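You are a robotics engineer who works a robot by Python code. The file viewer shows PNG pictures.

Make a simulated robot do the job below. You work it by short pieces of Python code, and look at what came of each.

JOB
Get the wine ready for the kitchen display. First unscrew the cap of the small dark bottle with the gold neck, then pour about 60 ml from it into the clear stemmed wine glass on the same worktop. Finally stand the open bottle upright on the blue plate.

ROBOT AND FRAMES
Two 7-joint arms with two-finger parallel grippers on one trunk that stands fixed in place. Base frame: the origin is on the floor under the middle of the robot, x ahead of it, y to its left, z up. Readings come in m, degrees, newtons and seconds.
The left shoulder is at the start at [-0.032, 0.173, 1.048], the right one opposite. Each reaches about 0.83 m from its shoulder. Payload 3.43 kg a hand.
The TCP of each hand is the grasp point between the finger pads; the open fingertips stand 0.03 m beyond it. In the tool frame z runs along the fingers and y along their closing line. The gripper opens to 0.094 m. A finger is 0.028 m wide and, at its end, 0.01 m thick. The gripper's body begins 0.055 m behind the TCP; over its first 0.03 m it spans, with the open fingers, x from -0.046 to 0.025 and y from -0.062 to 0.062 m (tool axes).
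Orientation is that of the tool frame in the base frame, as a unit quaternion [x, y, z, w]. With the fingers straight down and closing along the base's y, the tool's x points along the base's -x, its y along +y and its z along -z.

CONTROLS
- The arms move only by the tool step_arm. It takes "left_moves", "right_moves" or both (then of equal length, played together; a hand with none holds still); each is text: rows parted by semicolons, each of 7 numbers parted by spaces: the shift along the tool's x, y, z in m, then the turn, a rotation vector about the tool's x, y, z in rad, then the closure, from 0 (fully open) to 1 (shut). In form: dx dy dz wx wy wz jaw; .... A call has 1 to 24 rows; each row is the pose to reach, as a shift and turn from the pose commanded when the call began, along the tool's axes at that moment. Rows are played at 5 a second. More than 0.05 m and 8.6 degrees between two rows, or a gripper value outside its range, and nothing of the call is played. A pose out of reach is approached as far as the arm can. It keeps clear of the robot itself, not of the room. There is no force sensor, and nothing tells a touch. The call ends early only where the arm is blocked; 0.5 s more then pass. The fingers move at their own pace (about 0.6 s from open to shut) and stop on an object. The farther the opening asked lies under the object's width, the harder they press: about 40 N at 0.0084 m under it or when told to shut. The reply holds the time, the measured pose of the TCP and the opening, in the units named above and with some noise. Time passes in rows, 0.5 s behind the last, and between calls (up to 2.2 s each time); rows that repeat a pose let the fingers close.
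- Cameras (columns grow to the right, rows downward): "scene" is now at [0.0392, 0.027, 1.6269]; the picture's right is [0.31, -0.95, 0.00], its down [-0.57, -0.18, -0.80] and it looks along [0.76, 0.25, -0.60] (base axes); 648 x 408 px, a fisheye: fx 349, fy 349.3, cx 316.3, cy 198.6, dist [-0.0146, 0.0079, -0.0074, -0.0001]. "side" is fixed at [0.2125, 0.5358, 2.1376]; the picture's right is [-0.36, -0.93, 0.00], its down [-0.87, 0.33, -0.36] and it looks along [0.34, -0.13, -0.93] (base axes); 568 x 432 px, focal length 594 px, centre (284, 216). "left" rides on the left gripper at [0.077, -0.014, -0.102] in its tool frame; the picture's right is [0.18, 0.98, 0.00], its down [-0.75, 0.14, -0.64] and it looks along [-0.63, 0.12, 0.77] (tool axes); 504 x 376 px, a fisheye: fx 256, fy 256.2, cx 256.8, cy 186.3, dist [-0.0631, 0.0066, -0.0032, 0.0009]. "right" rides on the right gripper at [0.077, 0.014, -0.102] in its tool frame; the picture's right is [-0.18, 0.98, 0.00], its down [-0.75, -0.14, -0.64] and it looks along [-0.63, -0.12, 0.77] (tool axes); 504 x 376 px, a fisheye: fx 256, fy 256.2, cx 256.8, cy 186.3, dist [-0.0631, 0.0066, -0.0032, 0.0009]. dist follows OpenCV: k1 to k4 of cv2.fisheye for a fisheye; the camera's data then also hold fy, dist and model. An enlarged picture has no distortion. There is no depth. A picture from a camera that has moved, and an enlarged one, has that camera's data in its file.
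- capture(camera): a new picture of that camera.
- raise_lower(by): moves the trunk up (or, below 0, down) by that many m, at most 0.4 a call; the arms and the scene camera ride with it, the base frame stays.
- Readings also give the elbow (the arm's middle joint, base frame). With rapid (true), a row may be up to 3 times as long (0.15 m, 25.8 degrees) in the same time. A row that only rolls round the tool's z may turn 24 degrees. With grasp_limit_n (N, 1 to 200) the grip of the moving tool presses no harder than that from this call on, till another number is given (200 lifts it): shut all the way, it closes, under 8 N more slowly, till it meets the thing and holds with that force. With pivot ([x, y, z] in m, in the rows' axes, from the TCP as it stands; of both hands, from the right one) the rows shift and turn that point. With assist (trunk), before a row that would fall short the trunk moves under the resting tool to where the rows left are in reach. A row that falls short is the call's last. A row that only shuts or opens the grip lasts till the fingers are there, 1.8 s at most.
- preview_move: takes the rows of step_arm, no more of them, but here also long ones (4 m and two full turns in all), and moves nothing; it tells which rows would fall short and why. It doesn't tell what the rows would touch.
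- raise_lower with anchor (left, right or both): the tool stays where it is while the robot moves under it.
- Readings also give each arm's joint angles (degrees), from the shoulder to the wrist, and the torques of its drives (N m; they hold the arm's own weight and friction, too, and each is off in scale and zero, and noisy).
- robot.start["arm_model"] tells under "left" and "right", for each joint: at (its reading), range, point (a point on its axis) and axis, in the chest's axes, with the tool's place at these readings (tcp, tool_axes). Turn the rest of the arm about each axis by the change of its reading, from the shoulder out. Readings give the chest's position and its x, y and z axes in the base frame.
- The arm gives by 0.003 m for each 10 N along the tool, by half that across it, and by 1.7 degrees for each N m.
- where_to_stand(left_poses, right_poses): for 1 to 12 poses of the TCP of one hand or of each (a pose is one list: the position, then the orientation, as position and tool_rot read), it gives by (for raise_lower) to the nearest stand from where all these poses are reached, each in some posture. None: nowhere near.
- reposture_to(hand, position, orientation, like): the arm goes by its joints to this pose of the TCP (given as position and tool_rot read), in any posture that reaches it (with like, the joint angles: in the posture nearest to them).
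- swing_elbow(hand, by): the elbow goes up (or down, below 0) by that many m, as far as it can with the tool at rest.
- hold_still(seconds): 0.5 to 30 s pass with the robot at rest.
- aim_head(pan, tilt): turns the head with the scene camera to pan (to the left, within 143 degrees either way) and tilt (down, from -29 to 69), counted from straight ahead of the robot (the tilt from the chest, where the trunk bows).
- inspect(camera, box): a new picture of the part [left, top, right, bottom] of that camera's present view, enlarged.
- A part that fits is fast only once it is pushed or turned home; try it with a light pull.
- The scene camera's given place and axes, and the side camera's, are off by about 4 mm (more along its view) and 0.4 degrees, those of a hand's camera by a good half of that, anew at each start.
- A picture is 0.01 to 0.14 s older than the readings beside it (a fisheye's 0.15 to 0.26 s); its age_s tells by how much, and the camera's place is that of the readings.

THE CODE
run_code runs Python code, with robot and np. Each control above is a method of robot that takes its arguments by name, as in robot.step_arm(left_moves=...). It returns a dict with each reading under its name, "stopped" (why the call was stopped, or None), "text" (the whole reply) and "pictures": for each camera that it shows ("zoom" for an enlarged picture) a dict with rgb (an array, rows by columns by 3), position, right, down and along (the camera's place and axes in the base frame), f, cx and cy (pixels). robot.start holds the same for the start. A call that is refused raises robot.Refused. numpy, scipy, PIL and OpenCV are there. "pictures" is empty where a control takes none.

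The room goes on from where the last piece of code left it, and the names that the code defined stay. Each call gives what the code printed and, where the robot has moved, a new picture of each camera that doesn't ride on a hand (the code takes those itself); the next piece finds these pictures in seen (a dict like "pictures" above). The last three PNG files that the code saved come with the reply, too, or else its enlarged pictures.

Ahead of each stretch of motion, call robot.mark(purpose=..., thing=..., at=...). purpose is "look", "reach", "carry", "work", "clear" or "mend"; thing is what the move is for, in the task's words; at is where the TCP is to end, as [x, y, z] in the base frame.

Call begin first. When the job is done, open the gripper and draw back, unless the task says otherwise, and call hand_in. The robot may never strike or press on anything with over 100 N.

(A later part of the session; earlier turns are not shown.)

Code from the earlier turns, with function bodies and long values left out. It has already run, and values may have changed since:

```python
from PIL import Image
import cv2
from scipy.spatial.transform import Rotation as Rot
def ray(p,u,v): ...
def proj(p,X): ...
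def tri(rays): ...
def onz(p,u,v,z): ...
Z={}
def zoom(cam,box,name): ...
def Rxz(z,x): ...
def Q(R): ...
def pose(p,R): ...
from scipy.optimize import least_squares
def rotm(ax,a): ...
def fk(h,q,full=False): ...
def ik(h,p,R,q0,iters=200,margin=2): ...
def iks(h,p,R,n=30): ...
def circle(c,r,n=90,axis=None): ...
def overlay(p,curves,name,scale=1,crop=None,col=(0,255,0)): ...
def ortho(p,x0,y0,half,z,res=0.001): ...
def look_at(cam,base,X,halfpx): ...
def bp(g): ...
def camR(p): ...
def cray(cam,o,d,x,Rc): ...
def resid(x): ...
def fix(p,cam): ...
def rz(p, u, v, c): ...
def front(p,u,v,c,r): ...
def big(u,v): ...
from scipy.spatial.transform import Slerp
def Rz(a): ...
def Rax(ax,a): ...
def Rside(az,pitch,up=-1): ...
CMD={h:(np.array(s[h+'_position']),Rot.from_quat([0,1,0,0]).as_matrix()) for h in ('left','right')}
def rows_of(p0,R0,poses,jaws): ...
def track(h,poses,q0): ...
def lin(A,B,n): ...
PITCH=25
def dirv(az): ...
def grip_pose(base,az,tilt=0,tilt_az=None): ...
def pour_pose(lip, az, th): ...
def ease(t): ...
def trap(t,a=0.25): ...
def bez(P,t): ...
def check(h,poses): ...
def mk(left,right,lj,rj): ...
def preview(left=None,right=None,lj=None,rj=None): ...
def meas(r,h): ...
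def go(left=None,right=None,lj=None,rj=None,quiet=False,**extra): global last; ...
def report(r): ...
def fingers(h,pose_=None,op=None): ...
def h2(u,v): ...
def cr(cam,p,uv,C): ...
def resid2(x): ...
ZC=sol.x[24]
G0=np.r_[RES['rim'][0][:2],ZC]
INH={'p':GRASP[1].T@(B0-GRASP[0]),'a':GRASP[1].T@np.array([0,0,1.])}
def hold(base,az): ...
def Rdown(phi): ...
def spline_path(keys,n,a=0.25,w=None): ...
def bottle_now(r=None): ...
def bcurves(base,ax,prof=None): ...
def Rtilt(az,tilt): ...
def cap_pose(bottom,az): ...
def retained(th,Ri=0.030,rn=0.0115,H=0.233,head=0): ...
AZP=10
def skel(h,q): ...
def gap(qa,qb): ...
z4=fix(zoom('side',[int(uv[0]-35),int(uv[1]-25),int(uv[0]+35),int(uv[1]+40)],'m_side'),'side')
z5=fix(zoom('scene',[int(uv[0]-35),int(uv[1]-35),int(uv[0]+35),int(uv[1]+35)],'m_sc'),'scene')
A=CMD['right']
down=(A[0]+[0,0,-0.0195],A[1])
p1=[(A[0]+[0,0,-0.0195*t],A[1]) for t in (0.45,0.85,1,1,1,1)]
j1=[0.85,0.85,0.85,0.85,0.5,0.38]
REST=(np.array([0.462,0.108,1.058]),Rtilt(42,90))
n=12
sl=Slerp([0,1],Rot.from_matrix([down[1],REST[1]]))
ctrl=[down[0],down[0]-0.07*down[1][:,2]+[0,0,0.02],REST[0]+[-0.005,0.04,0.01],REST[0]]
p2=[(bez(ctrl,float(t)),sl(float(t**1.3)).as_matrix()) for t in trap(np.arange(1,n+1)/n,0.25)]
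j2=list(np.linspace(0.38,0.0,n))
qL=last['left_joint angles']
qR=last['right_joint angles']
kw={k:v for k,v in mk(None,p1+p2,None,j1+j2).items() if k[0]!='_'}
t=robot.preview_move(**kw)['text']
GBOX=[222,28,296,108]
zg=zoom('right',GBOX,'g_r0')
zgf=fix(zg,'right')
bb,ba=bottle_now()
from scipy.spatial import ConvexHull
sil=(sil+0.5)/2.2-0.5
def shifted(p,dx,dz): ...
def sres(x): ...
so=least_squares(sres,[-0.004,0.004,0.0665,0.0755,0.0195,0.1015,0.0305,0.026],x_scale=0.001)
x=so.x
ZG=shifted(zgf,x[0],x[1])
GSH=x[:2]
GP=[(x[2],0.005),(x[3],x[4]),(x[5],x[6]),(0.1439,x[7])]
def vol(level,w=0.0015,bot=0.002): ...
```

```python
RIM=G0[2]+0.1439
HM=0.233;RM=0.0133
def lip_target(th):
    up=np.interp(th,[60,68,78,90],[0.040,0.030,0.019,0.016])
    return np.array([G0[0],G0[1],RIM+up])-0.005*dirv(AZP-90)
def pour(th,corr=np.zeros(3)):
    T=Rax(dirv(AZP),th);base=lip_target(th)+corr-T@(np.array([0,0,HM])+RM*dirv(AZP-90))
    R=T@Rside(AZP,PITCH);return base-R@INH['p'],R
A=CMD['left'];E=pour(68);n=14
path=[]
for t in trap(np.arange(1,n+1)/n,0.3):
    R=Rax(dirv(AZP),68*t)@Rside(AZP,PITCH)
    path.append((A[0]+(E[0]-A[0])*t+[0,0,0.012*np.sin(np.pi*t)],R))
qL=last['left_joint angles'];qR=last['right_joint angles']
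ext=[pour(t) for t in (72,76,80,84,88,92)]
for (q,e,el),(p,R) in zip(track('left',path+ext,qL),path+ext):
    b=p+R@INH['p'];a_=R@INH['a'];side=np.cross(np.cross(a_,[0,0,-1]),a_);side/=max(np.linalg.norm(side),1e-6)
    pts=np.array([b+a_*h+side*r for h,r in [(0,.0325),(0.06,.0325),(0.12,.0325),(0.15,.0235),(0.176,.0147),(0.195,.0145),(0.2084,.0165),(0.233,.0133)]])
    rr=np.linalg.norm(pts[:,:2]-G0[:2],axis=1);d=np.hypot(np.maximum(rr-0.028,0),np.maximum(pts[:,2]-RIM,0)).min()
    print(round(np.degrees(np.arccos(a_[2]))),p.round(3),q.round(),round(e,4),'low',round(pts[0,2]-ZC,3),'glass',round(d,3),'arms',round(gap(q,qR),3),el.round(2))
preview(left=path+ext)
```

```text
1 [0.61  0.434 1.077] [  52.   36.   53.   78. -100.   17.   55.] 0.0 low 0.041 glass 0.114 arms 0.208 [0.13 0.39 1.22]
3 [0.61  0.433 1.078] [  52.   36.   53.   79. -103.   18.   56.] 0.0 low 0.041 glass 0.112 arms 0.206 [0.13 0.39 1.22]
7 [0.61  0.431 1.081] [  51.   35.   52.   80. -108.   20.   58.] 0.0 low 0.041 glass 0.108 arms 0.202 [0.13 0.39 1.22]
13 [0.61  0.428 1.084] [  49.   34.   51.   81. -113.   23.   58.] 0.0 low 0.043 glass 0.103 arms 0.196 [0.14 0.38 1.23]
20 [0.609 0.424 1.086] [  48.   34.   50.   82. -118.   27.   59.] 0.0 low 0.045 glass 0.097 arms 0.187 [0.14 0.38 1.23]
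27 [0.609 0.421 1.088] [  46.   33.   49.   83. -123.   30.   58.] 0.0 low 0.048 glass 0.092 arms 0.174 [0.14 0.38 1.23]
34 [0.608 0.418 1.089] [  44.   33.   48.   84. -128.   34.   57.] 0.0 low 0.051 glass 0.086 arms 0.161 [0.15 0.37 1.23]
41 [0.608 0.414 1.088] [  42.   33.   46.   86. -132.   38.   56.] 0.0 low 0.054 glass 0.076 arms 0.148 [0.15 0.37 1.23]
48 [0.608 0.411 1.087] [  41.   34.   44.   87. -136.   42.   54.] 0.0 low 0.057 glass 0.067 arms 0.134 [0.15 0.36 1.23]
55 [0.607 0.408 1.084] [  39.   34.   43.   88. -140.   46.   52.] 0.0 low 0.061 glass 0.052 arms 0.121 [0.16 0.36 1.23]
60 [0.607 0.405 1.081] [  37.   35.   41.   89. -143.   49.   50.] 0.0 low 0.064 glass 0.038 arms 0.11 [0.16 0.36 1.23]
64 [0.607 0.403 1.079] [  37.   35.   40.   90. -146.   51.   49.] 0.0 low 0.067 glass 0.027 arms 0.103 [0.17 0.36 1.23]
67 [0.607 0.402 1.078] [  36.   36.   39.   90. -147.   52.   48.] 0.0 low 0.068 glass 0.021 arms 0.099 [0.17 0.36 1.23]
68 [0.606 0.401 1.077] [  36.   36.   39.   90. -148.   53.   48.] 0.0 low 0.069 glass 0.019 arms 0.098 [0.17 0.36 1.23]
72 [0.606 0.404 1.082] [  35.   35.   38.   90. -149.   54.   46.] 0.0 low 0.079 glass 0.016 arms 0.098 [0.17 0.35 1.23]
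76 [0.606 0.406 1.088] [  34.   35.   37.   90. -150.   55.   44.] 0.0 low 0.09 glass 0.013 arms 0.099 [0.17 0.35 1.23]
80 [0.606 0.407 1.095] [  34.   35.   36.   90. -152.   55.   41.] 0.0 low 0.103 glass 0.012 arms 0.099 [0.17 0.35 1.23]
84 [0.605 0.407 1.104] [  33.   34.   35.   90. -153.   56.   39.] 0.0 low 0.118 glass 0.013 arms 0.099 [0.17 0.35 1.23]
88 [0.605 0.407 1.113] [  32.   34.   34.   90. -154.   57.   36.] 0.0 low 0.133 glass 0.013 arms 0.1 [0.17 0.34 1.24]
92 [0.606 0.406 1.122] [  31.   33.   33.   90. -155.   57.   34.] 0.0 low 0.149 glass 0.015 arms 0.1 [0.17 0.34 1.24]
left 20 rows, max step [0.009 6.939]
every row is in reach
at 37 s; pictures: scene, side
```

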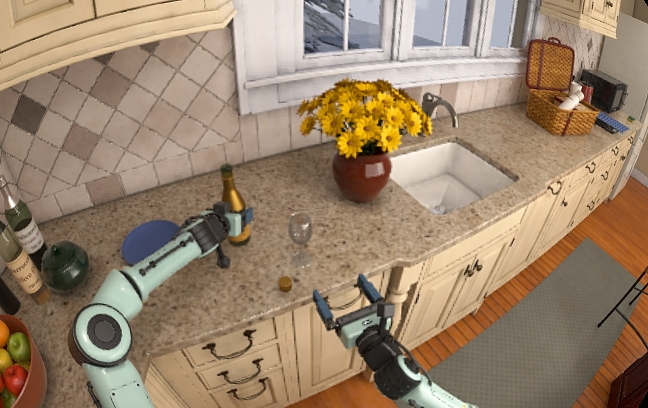

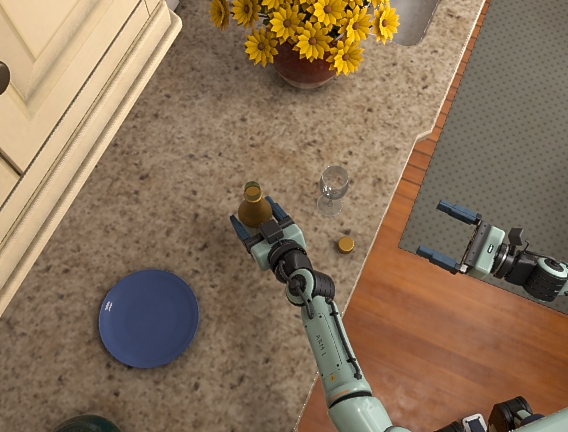

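```python
robot.mark(purpose='work',thing='pour wine from the bottle into the wine glass',at=[float(v) for v in pour(82)[0]])
r=go(left=path);TH=68
zg1=zoom('right',[222,18,296,108],'g_r1')
z5=fix(zoom('scene',[265,175,335,260],'g_sc1'),'scene')
z4=fix(zoom('side',[295,140,365,210],'g_side1'),'side')
zl=zoom('left',[150,0,360,250],'lev1')
bb=CMD['left'][0]+CMD['left'][1]@INH['p'];ba=CMD['left'][1]@INH['a']
cv=bcurves(bb,ba,[(0.2084,0.0165),(HM,RM)])+[circle(G0+[0,0,0.1439],0.026)]
def ov(p,cv,sc_):
    overlay(p,cv,'tmp',sc_);return np.array(Image.open('tmp.png'))
a1=ov(shifted(fix(zg1,'right'),*GSH),cv,648/504);a2=ov(z5,cv,1)
Image.fromarray(np.hstack([a1[:648,:648],a2])).save('o1.png');overlay(z4,cv,'o2',1.5);Image.fromarray(zl['rgb']).resize((900,900),Image.LANCZOS).save('o3.png')
```

```text
t 40.5 chest [-0.0612, 0.0013, 1.0515]
left [0.6052 0.4019 1.0764] err mm [-1.3  0.7 -0.9] deg [-0.2  -0.03  0.1 ] open 0.0672 
   q [36.2, 35.9, 39.7, 90.5, -147.7, 53.1, 47.6] elbow [0.1674, 0.3581, 1.2258] 
   tq [-4.09, -20.57, 4.45, -6.46, -1.23, 1.81, -0.07]
right [0.4635 0.1082 1.0576] err mm [ 1.5  0.2 -0.4] deg [-0.24  0.17 -0.08] open 0.0938 
   q [32.5, 102.9, 96.8, 120.3, -163.7, 49.8, -133.9] elbow [0.2428, -0.2805, 0.9101] 
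   tq [-3.92, -9.8, 5.75, 1.73, -0.89, -0.64, 0.02]
g_r1 3.98 times; it has an f, cx and cy of its own (504, 504, 3)
g_sc1 6.93 times; it has an f, cx and cy of its own (648, 648, 3)
g_side1 6.17 times; it has an f, cx and cy of its own (432, 568, 3)
lev1 1.49 times; it has an f, cx and cy of its own (504, 504, 3)
at 41 s; pictures: scene, side, o1.png, o2.png, o3.png
```

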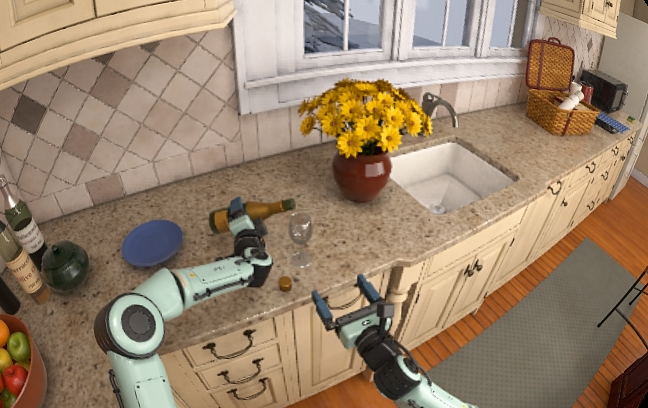

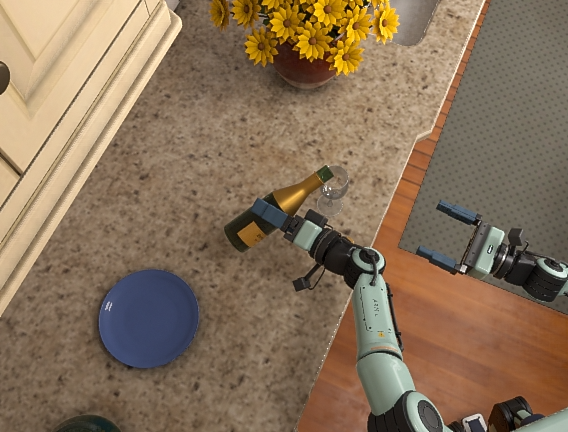

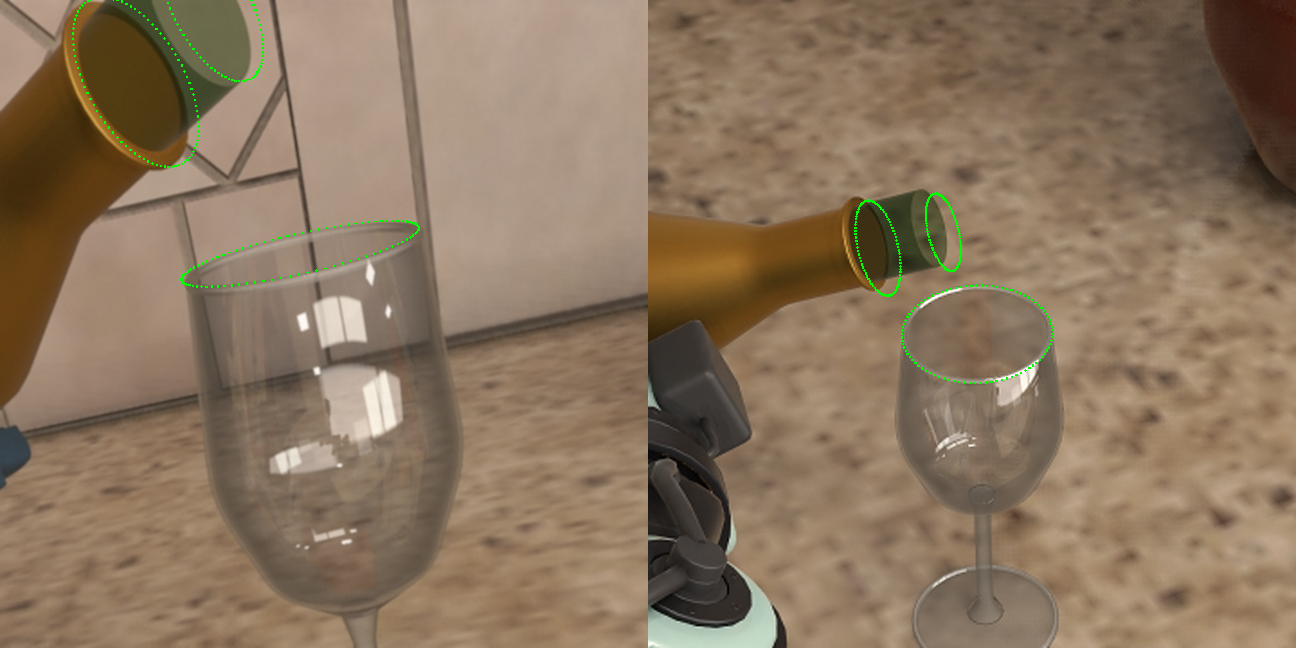

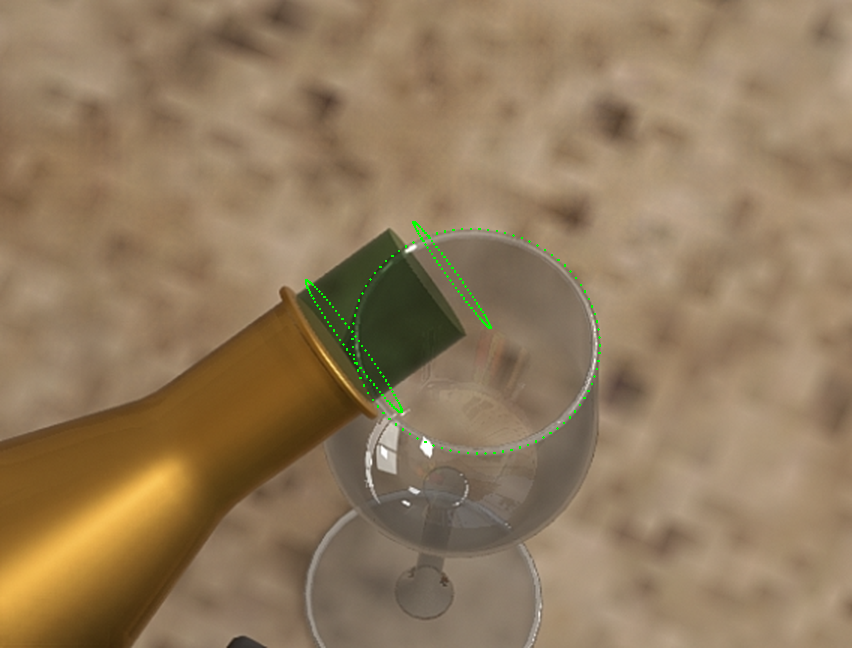

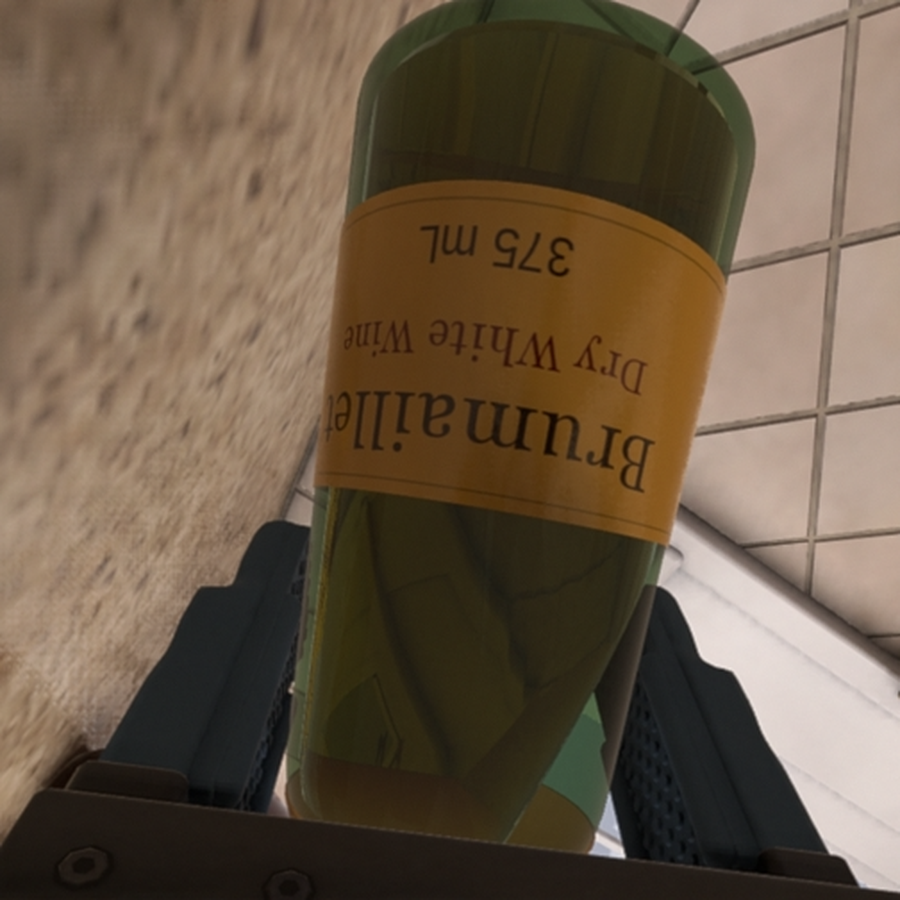

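```python
zr=shifted(fix(zg1,'right'),*GSH)
k=504/648
ring=tri([ray(zr,127*k,82*k),ray(z5,865-648,243),ray(z4,(329+.5)/1.5-.5,(351+.5)/1.5-.5)])
mouth=tri([ray(z5,929-648,229),ray(z4,(428+.5)/1.5-.5,(283+.5)/1.5-.5)])
print('ring',ring,ring[0]-(bb+ba*0.2084));print('mouth',mouth,mouth[0]-(bb+ba*HM))
# wine's surface: rays through its edge on the near inner wall
zlf=fix(zl,'left');bm,am=bottle_now();lv=[]
for u,v in [(650,560),(610,640),(560,690),(520,735),(470,785)]:
    o,d=ray(zlf,u*504/900,v*504/900);oo=o-bm;op=oo-am*(oo@am);dp=d-am*(d@am)
    A_=dp@dp;B_=2*op@dp;C_=op@op-0.030**2;D=max(B_*B_-4*A_*C_,0);X=o+d*(-B_-np.sqrt(D))/2/A_;lv.append(X[2]);print((u,v),X.round(4),round((X-bm)@am,3))
lipz=(bm+am*HM)[2]-0.0115*np.sin(np.radians(68));print('lip inner z',lipz)
for L in (min(lv),np.median(lv),max(lv)):
    V=retained(68,head=L-lipz);ths=np.arange(60,92,0.1);print(round(L,4),round(V),'onset',ths[np.argmin([abs(retained(t)-V) for t in ths])].round(1),'60ml',ths[np.argmin([abs(retained(t)-V+60) for t in ths])].round(1))
```

```text
ring (array([0.62764234, 0.30040818, 1.12286628]), [np.float64(0.0003785085912154777), np.float64(0.00019586665110666408), np.float64(0.00019455740250827255)]) [0.00098716 0.00511891 0.00033732]
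mouth (array([0.63067696, 0.27818332, 1.13192857]), [np.float64(3.239403200132227e-05), np.float64(3.2394032001431095e-05)]) [1.05306210e-04 5.32088976e-03 7.98510042e-05]
(650, 560) [0.5831 0.4337 1.089 ] 0.064
(610, 640) [0.58   0.4187 1.089 ] 0.077
(560, 690) [0.5776 0.4076 1.0852] 0.085
(520, 735) [0.5776 0.3985 1.0834] 0.093
(470, 785) [0.5789 0.388  1.0809] 0.102
lip inner z 1.120763506753576
1.0809 252 onset 83.6 60ml 86.1
1.0852 278 onset 82.4 60ml 85.0
1.089 300 onset 81.5 60ml 84.1
at 41 s; pictures: none, as the robot has not moved
```

```python
CORR=np.array([-0.0005,-0.0055,-0.0005])
GB=[222,18,296,108]
def snap():
    return robot.inspect(camera='right',box=GB)['pictures']['zoom']
def bowl_mask(p):
    q=shifted(fix(p,'right'),*GSH);P=np.concatenate([proj(q,circle(G0+[0,0,h],r)) for h,r in [(0.069,0.008),(0.077,0.017),(0.10,0.026),(0.135,0.021)]])
    m=np.zeros(p['rgb'].shape[:2],np.uint8);cv2.fillConvexPoly(m,cv2.convexHull(P.astype(np.int32)),1);return m>0
MASK=bowl_mask(zg1)
def yel(p):
    g=cv2.GaussianBlur(p['rgb'].astype(np.float32),(0,0),2);return (g[...,0]+g[...,1]-2*g[...,2])/(g.sum(2)+30)
Y0=yel(zg1);SN=[]
def tilt_to(th,n,dwell=0):
    global TH
    ps=[pour(TH+(th-TH)*t,CORR) for t in np.arange(1,n+1)/n];ps+=[ps[-1]]*dwell
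    r=go(left=ps,quiet=True);TH=th;return r
A=CMD['left'];n=6
ps=[pour(68+10*t,CORR*min(1,1.5*t)) for t in trap(np.arange(1,n+1)/n,0.3)]
robot.mark(purpose='work',thing='pour wine from the bottle into the wine glass',at=[float(v) for v in pour(84,CORR)[0]])
r=go(left=ps,quiet=True);TH=78
while True:
    p=snap();d=(yel(p)-Y0)*MASK;cnt=int((np.abs(d)>0.05).sum());SN.append((r['clock'],TH,p))
    print(r['clock'],TH,cnt,d.max().round(3),d.min().round(3))
    if cnt>150 or TH>=83:break
    r=tilt_to(TH+1,1)
Image.fromarray(p['rgb']).resize((1008,1008),Image.LANCZOS).save('o1.png')
z5=zoom('scene',[265,175,335,260],'g_sc2')
```

```text
42.1 78 0 0.01 -0.01
42.9 79 0 0.006 -0.021
43.9 80 0 0.009 -0.02
44.9 81 0 0.014 -0.009
46.0 82 1 0.051 -0.025
46.9 83 1974 0.197 -0.036
g_sc2 6.93 times; it has an f, cx and cy of its own (648, 648, 3)
at 48 s; pictures: scene, side, o1.png, g_sc2.png
```

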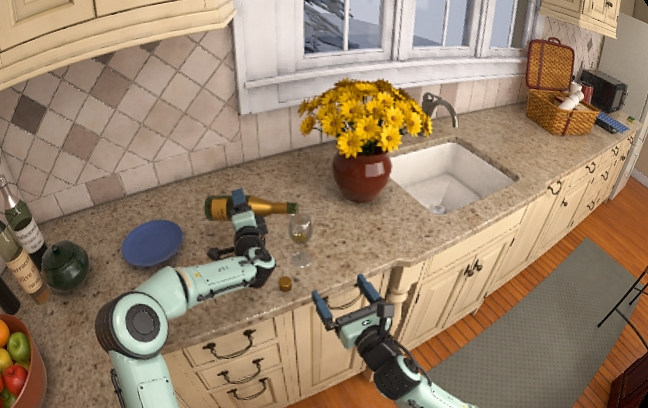

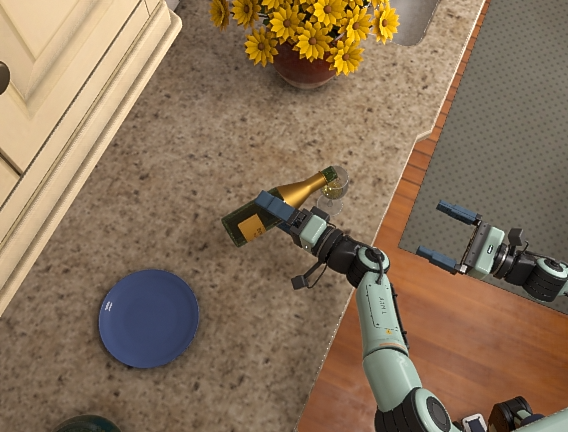

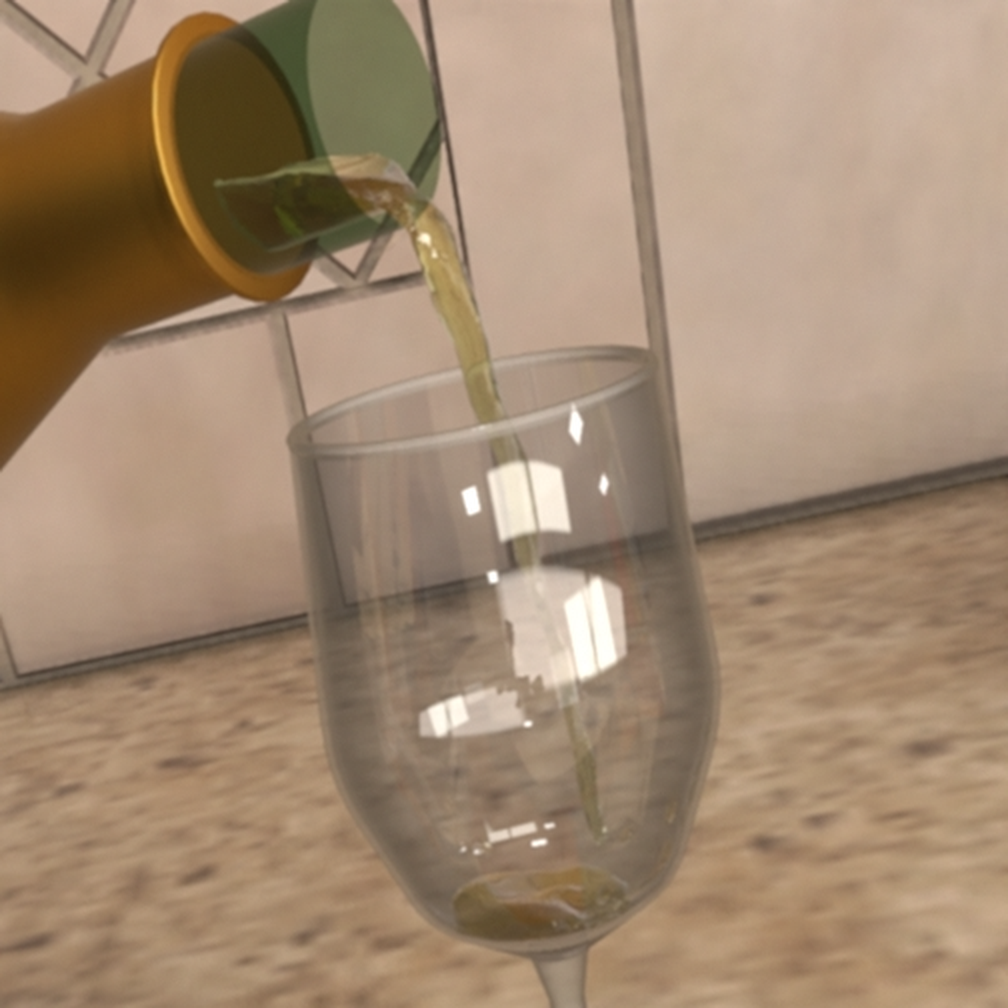

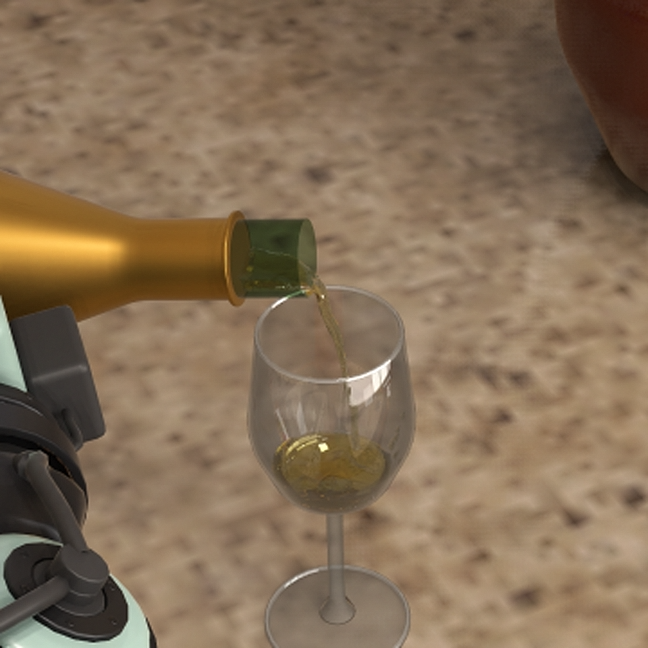

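```python
GPF=np.array([(0.0650,0.005),(0.0700,0.0135),(0.0750,0.0200),(0.0790,0.0226),(0.0975,0.0295),(0.1040,0.0303),(0.1439,0.026)])
GIN=np.array([(0.0670,0.003),(0.0712,0.0125),(0.0760,0.0189),(0.0797,0.0213),(0.0978,0.0280),(0.1040,0.0288),(0.1439,0.0245)])
def vin(L):
    h=np.linspace(GIN[0,0],L,300);r=np.interp(h,GIN[:,0],GIN[:,1]);return np.pi*np.trapezoid(r*r,h)*1e6
def region(q,L,shape):
    prof=[(h,r) for h,r in GIN if h<L]+[(L,np.interp(L,GIN[:,0],GIN[:,1]))]
    P=np.concatenate([proj(q,circle(G0+[0,0,h],r,48)) for h,r in prof])
    m=np.zeros(shape,np.uint8);cv2.fillConvexPoly(m,cv2.convexHull((P*8).round().astype(np.int32)),1,shift=3);return m>0
QG=shifted(fix(zg1,'right'),*GSH)
LS=np.arange(0.069,0.125,0.0005);REG=[region(QG,L,(504,504)) for L in LS]
bright=cv2.dilate((zg1['rgb'].min(2)>165).astype(np.uint8),np.ones((7,7)))>0
def level(p,thr=0.05):
    d=np.clip(yel(p)-Y0,0,2*thr)-thr;d[bright]=0
    sc_=[d[m].sum() for m in REG];i=int(np.argmax(sc_));return LS[i],vin(LS[i])
print([ (round(L,3),round(vin(L),1)) for L in (0.09,0.1,0.102,0.104,0.106)])
p=snap();L,V=level(p);print(L,V,level(SN[-1][2]))
overlay(dict(QG,rgb=p['rgb']),[circle(G0+[0,0,L],np.interp(L,GIN[:,0],GIN[:,1]),60),circle(G0+[0,0,0.1439],0.026,60)],'o1',2)
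Image.fromarray(np.clip((yel(p)-Y0)*1200,0,255).astype(np.uint8)).save('o2.png')
```

```text
[(0.09, np.float64(26.8)), (0.1, np.float64(49.6)), (0.102, np.float64(54.7)), (0.104, np.float64(59.8)), (0.106, np.float64(65.0))]
0.08700000000000002 21.14250683042193 (np.float64(0.07200000000000001), np.float64(1.318905643812126))
at 50 s; pictures: o1.png, o2.png
```

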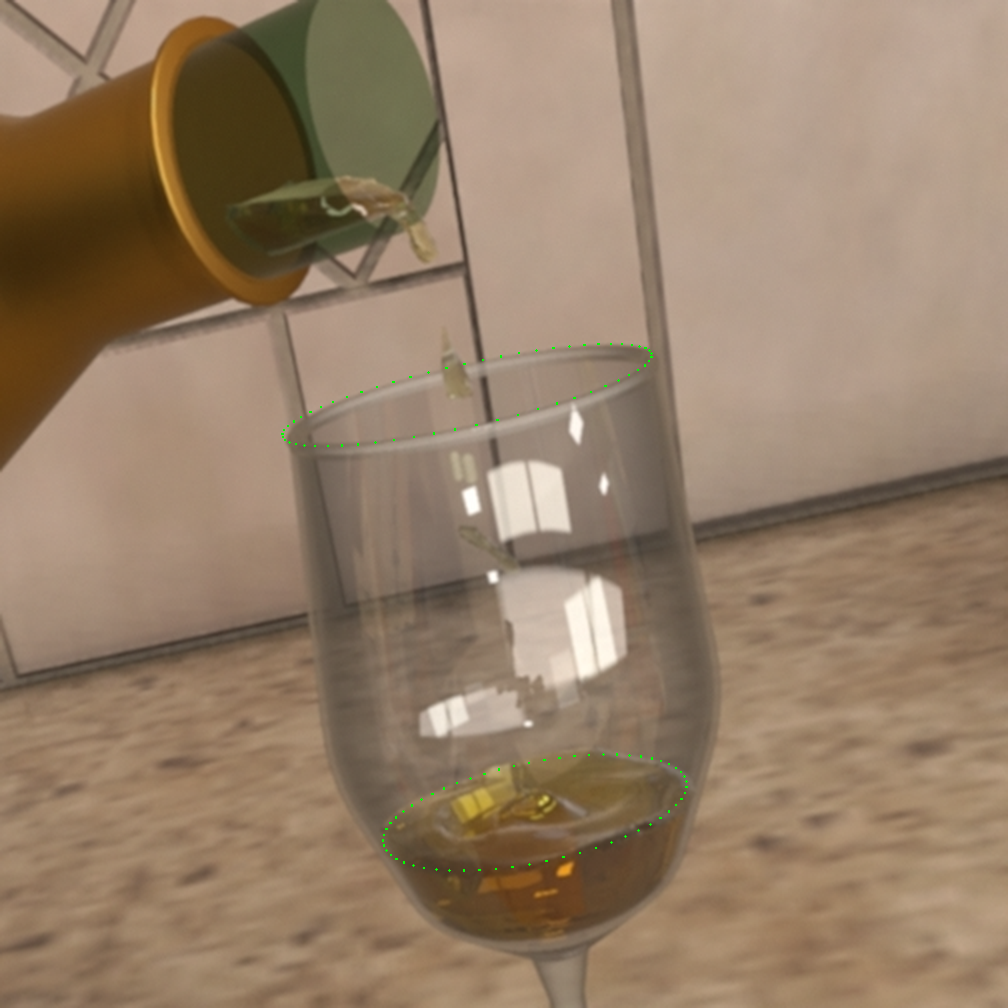

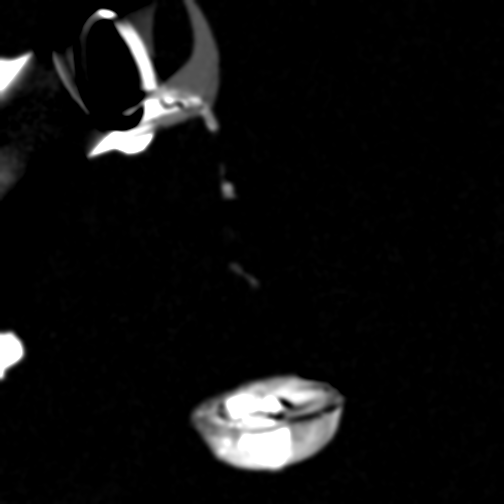

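```python
robot.mark(purpose='work',thing='pour wine from the bottle into the wine glass',at=[float(v) for v in pour(84.5,CORR)[0]])
r=tilt_to(84.0,4)
hist=[]
for i in range(12):
    p=snap();L,V=level(p);t=r['clock'];SN.append((t,TH,p))
    rate=(V-hist[-1][1])/(t-hist[-1][0]) if hist else 8.0
    hist.append((t,V));print(t,TH,round(L,4),round(V,1),round(rate,1))
    if V+0.7*max(rate,0)>=59 and V>50:break
    due=24+(TH-83)*23.5          # what this tilt gives in the end
    if due<62: r=tilt_to(TH+min(0.35,(63-due)/23.5),2)
    elif rate<2.0 and len(hist)>1: r=tilt_to(TH+min(0.3,max(0.1,(61-V)/23.5)),1)
    else: r=tilt_to(TH,1)
ps=[pour(TH+(68-TH)*t,CORR) for t in (0.15,0.4,0.68,0.9,1.0)]
r=go(left=ps);TH=68
p=snap();L,V=level(p);print('final',L,V)
overlay(dict(QG,rgb=p['rgb']),[circle(G0+[0,0,L],np.interp(L,GIN[:,0],GIN[:,1]),60),circle(G0+[0,0,0.1439],0.026,60)],'o1',2)
z5=fix(zoom('scene',[265,185,345,275],'g_sc3'),'scene')
overlay(z5,[circle(G0+[0,0,L],np.interp(L,GIN[:,0],GIN[:,1]),50),circle(G0+[0,0,0.1439],0.026,50)],'o2',1.6)
```

```text
51.3 84.0 0.0895 25.8 8.0
52.2 84.35 0.0925 32.0 6.8
53.0 84.65957446808511 0.0955 38.6 8.3
53.4 84.65957446808511 0.0965 41.0 5.9
53.9 84.65957446808511 0.0985 45.9 9.8
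54.4 84.65957446808511 0.1 49.6 7.5
54.9 84.65957446808511 0.101 52.1 5.0
55.4 84.65957446808511 0.102 54.7 5.1
55.9 84.65957446808511 0.1025 56.0 2.6
56.4 84.65957446808511 0.103 57.2 2.6
t 58.0 chest [-0.0613, 0.0012, 1.0515]
left [0.605  0.3961 1.0769] err mm [-1.   0.4  0.1] deg [0.27 0.16 0.  ] open 0.0672 
   q [35.0, 35.4, 38.6, 91.2, -147.3, 53.7, 47.8] elbow [0.1722, 0.354, 1.2283] 
   tq [-3.94, -19.0, 4.28, -6.6, -1.11, 1.6, -0.03]
right [0.4635 0.1082 1.0577] err mm [ 1.5  0.2 -0.3] deg [-0.27  0.24 -0.05] open 0.0938 
   q [32.5, 102.9, 96.8, 120.3, -163.7, 49.8, -133.9] elbow [0.2405, -0.2821, 0.9109] 
   tq [-3.91, -9.61, 5.47, 1.94, -0.88, -0.6, 0.02]
final 0.10150000000000003 53.39527894233031
g_sc3 6.93 times; it has an f, cx and cy of its own (648, 648, 3)
at 58 s; pictures: scene, side, o1.png, g_sc3.png, o2.png
```

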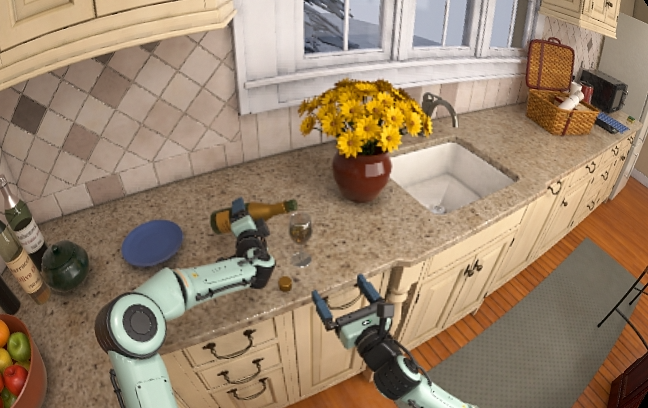

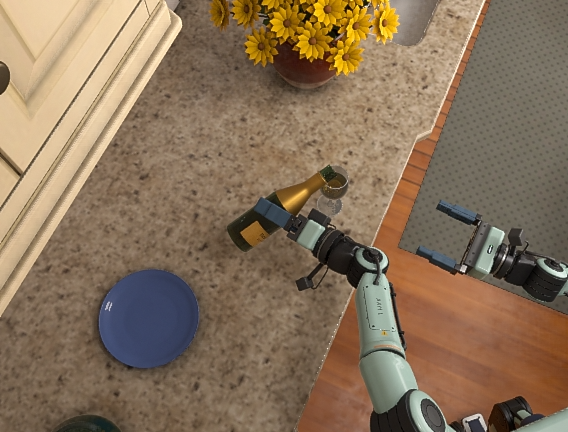

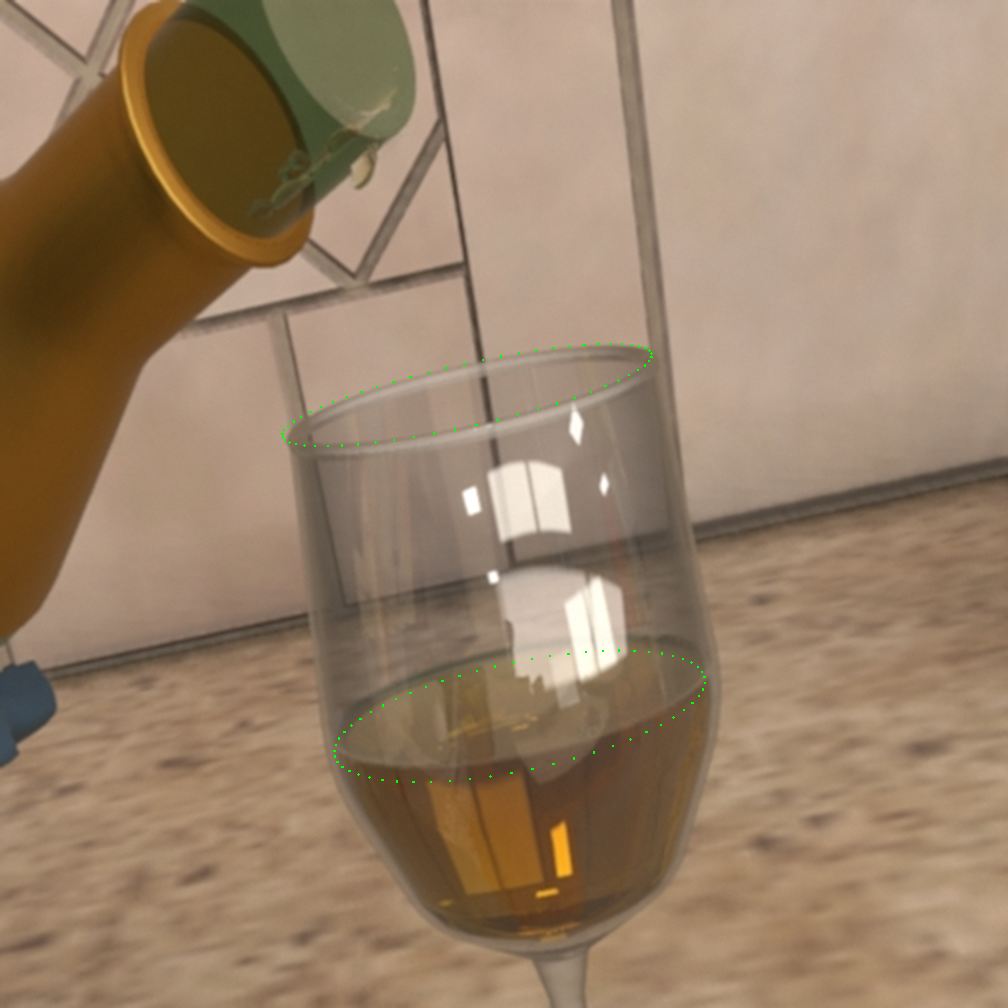

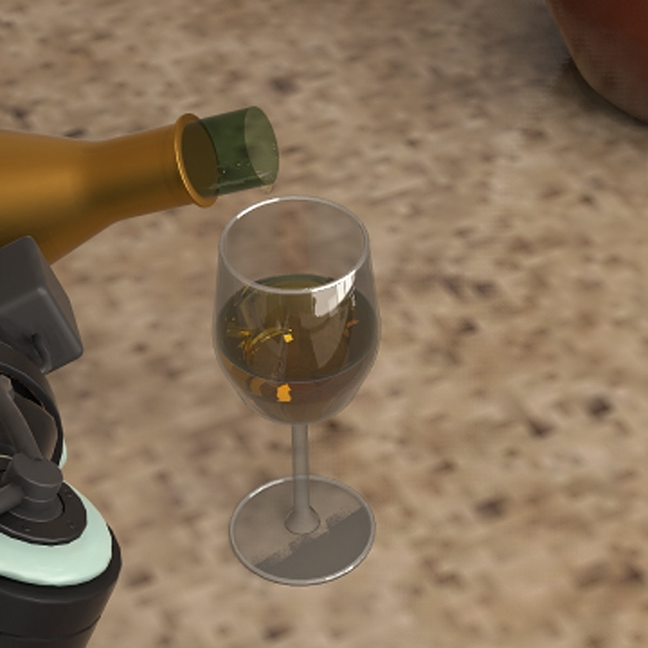

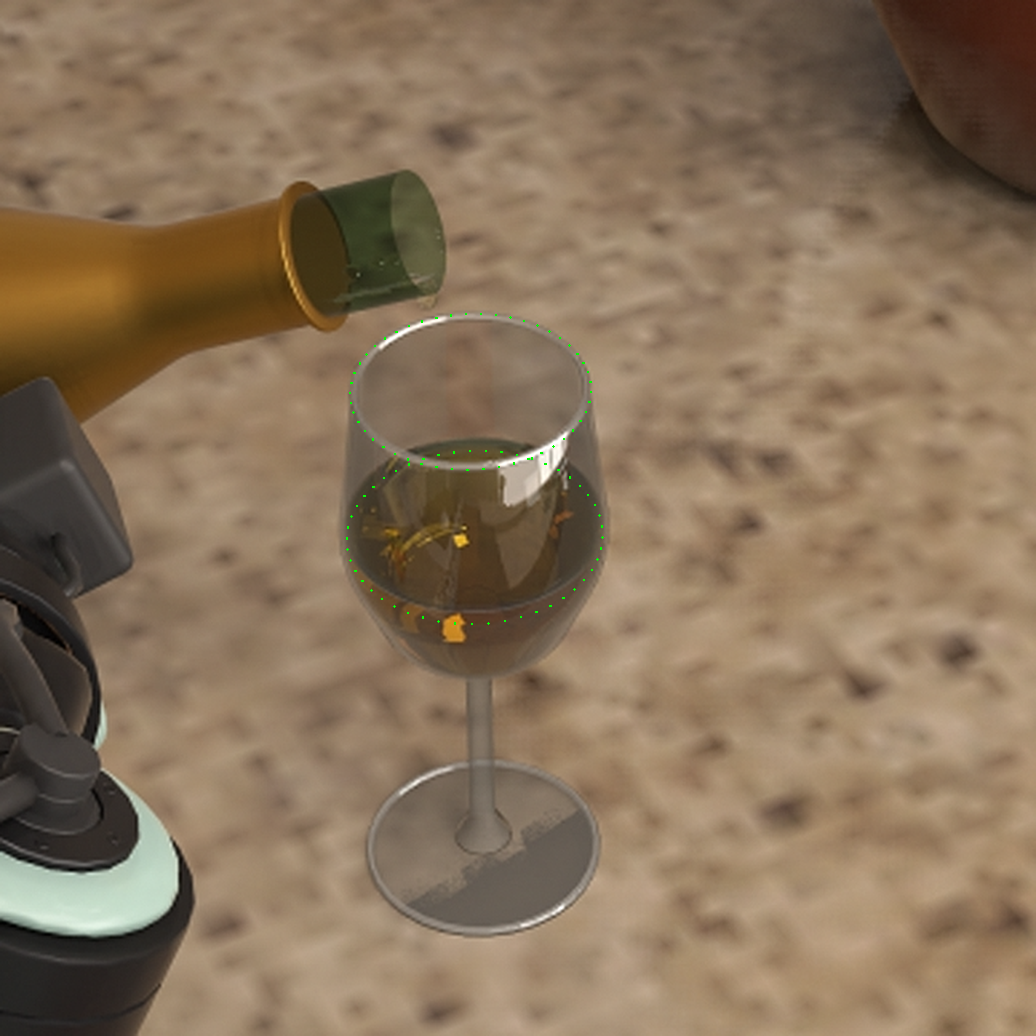

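```python
zf=zoom('right',[235,115,310,170],'foot_r');zs=zoom('side',[305,160,365,222],'foot_side')
p=robot.inspect(camera='right',box=[228,55,292,108])['pictures']['zoom'];q=shifted(fix(p,'right'),*GSH)
overlay(q,[circle(G0+[0,0,L_],np.interp(L_,GIN[:,0],GIN[:,1]),60) for L_ in (0.104,)]+[circle(G0+[0,0,h],r,30) for h,r in GIN[:4]],'o1',2.2)
Image.fromarray(zf['rgb']).resize((1008,1008),Image.LANCZOS).save('o2.png');Image.fromarray(zs['rgb']).resize((1136,864),Image.LANCZOS).save('o3.png')
```

```text
foot_r 6.42 times; it has an f, cx and cy of its own (504, 504, 3)
foot_side 6.97 times; it has an f, cx and cy of its own (432, 568, 3)
at 58 s; pictures: o1.png, o2.png, o3.png
```

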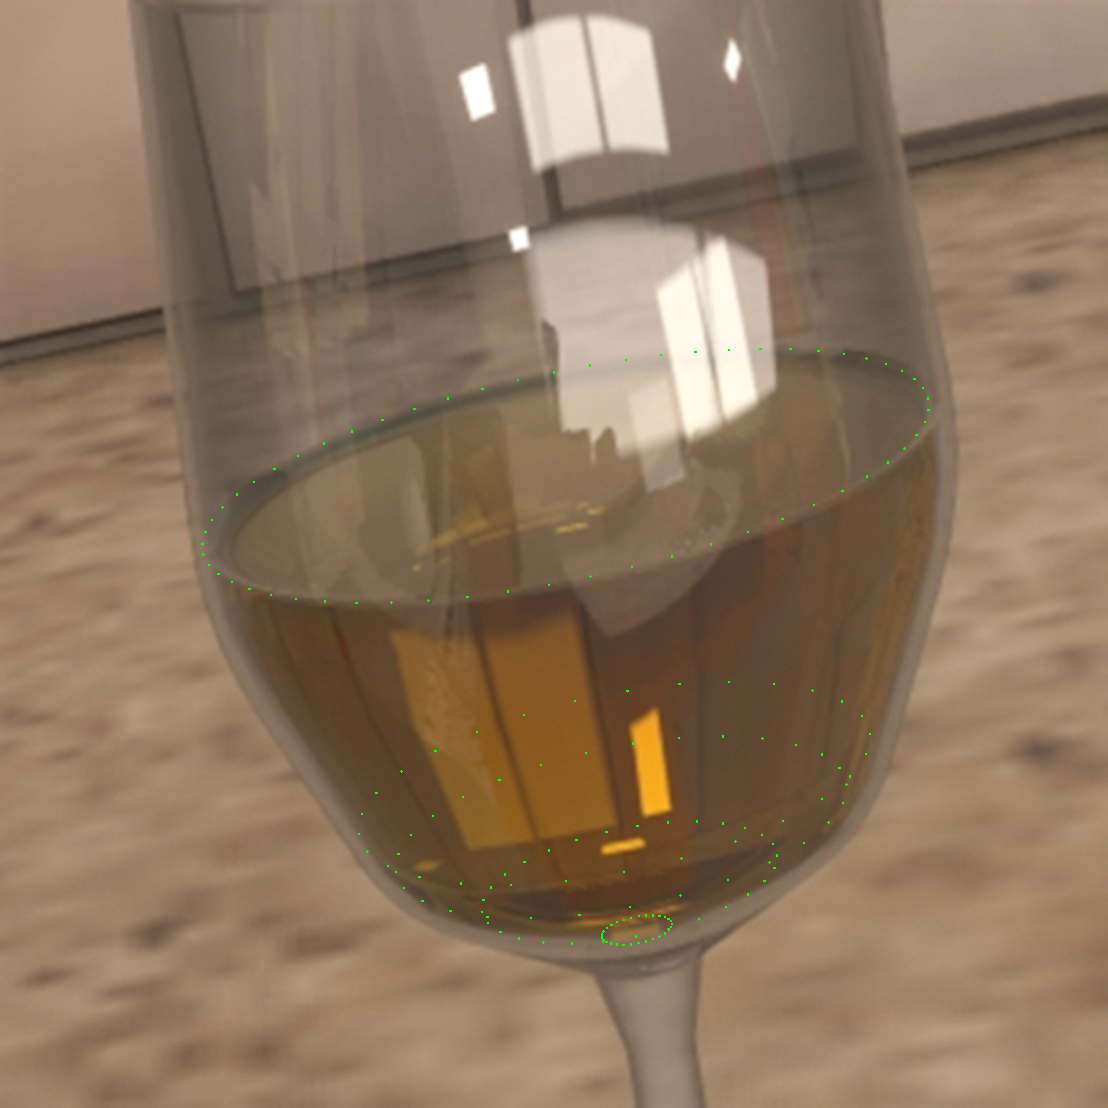

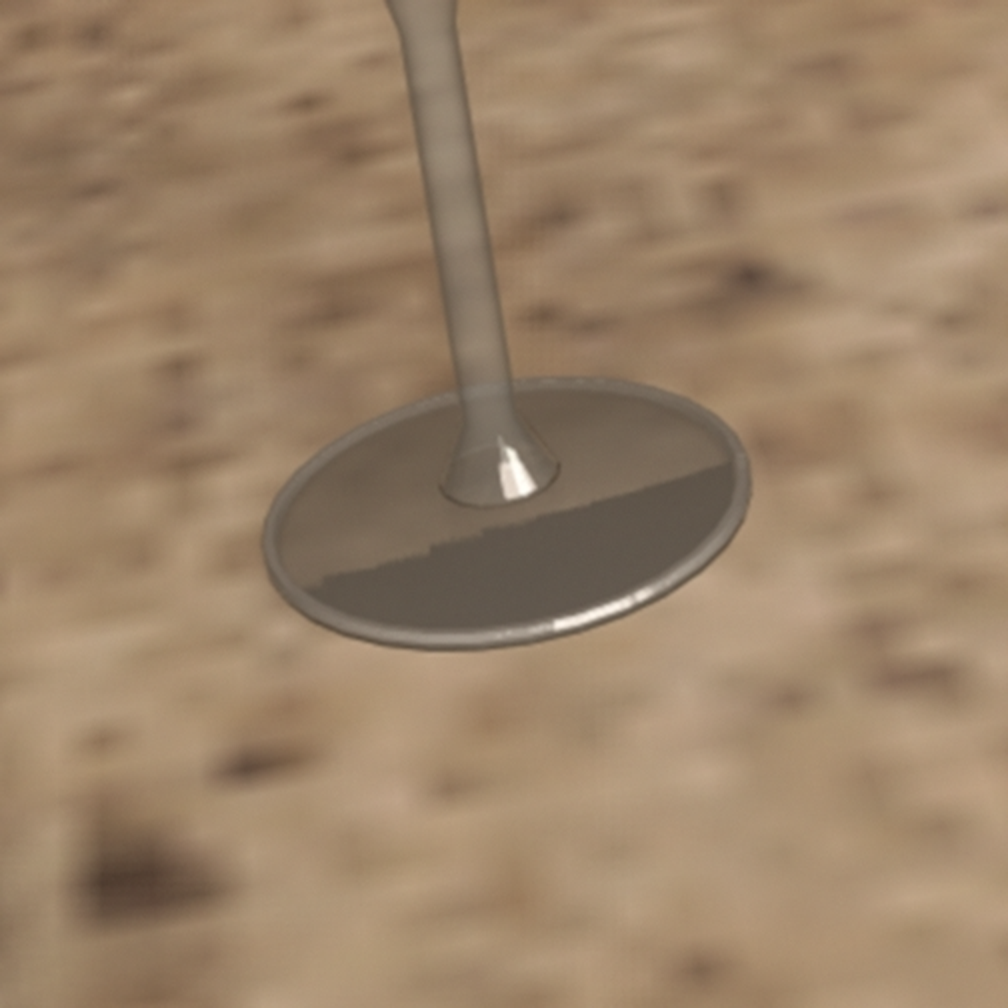

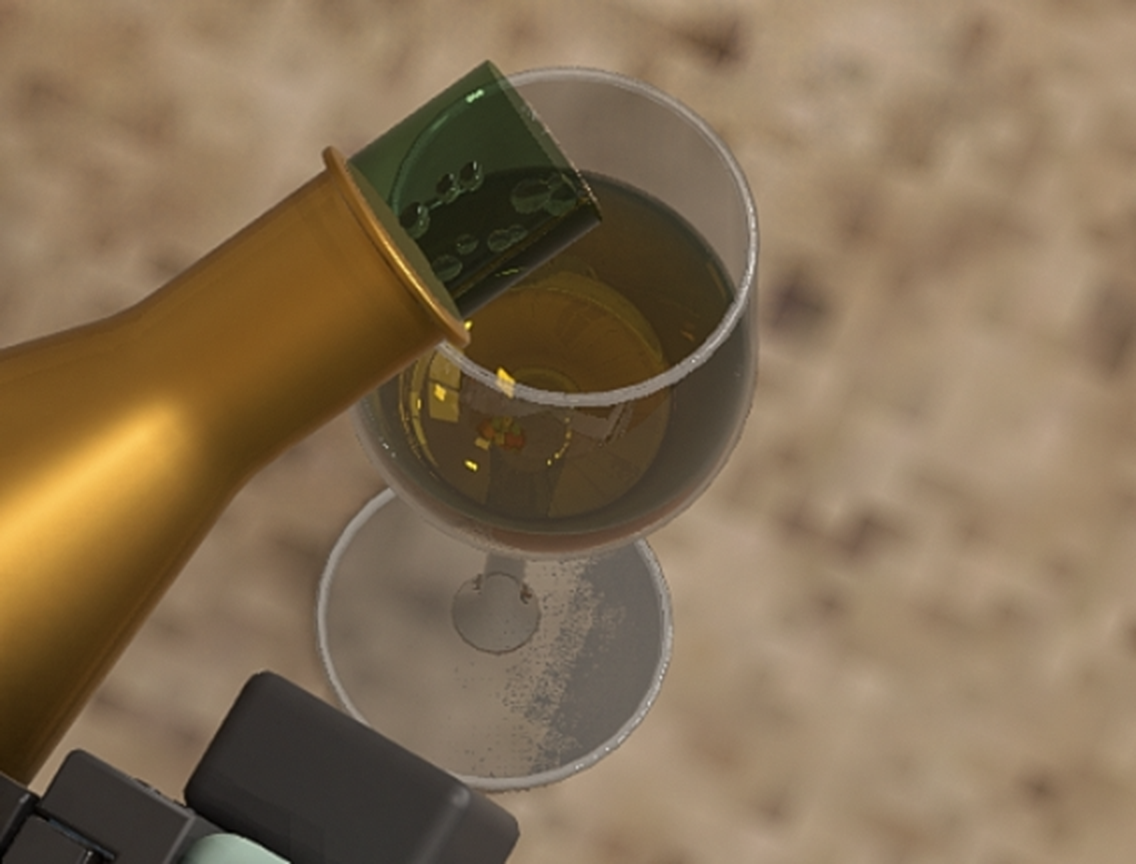

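```python
zp=fix(zoom('scene',[112,205,196,280],'pl_sc'),'scene');zs=fix(zoom('side',[90,260,210,378],'pl_side'),'side');zr_=zoom('right',[75,90,165,160],'pl_r')
def plate_edge(p):
    g=p['rgb'].astype(int);m=((g[...,2]-g[...,0])>12).astype(np.uint8);m=cv2.morphologyEx(m,cv2.MORPH_CLOSE,np.ones((7,7)))
    c=max(cv2.findContours(m,cv2.RETR_EXTERNAL,cv2.CHAIN_APPROX_NONE)[0],key=cv2.contourArea);return cv2.convexHull(c)[:,0].astype(float)
E=[(p_,plate_edge(p_)) for p_ in (zp,zs)]
def pres(x):
    return np.concatenate([[np.linalg.norm(onz(p_,u,v,x[2])[:2]-x[:2])-x[3] for u,v in e] for p_,e in E])
so=least_squares(pres,[0.533,0.697,0.965,0.099],loss='soft_l1',f_scale=0.0007,x_scale=0.001);print(so.x,so.x[2]-ZC,np.std(so.fun))
PL=so.x
def stretch(p,name,s_=1.6):
    g=p['rgb'].astype(np.float32);m=(g[...,2]-g[...,0])>12;b=cv2.GaussianBlur(g.mean(2),(0,0),1.5);lo,hi=np.percentile(b[m],[1,97])
    im=Image.fromarray(np.clip((b-lo)/(hi-lo)*255,0,255).astype(np.uint8));im.resize((int(im.width*s_),int(im.height*s_))).save(name+'.png')
stretch(zp,'o1');stretch(zs,'o2');Image.fromarray(zr_['rgb']).resize((1008,1008),Image.LANCZOS).save('o3.png')
```

```text
pl_sc 5.76 times; it has an f, cx and cy of its own (648, 648, 3)
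pl_side 3.66 times; it has an f, cx and cy of its own (432, 568, 3)
pl_r 3.26 times; it has an f, cx and cy of its own (504, 504, 3)
[0.52986182 0.69528311 0.96480545 0.0989228 ] 0.02017741908492099 0.00039330300663306043
at 58 s; pictures: o1.png, o2.png, o3.png
```

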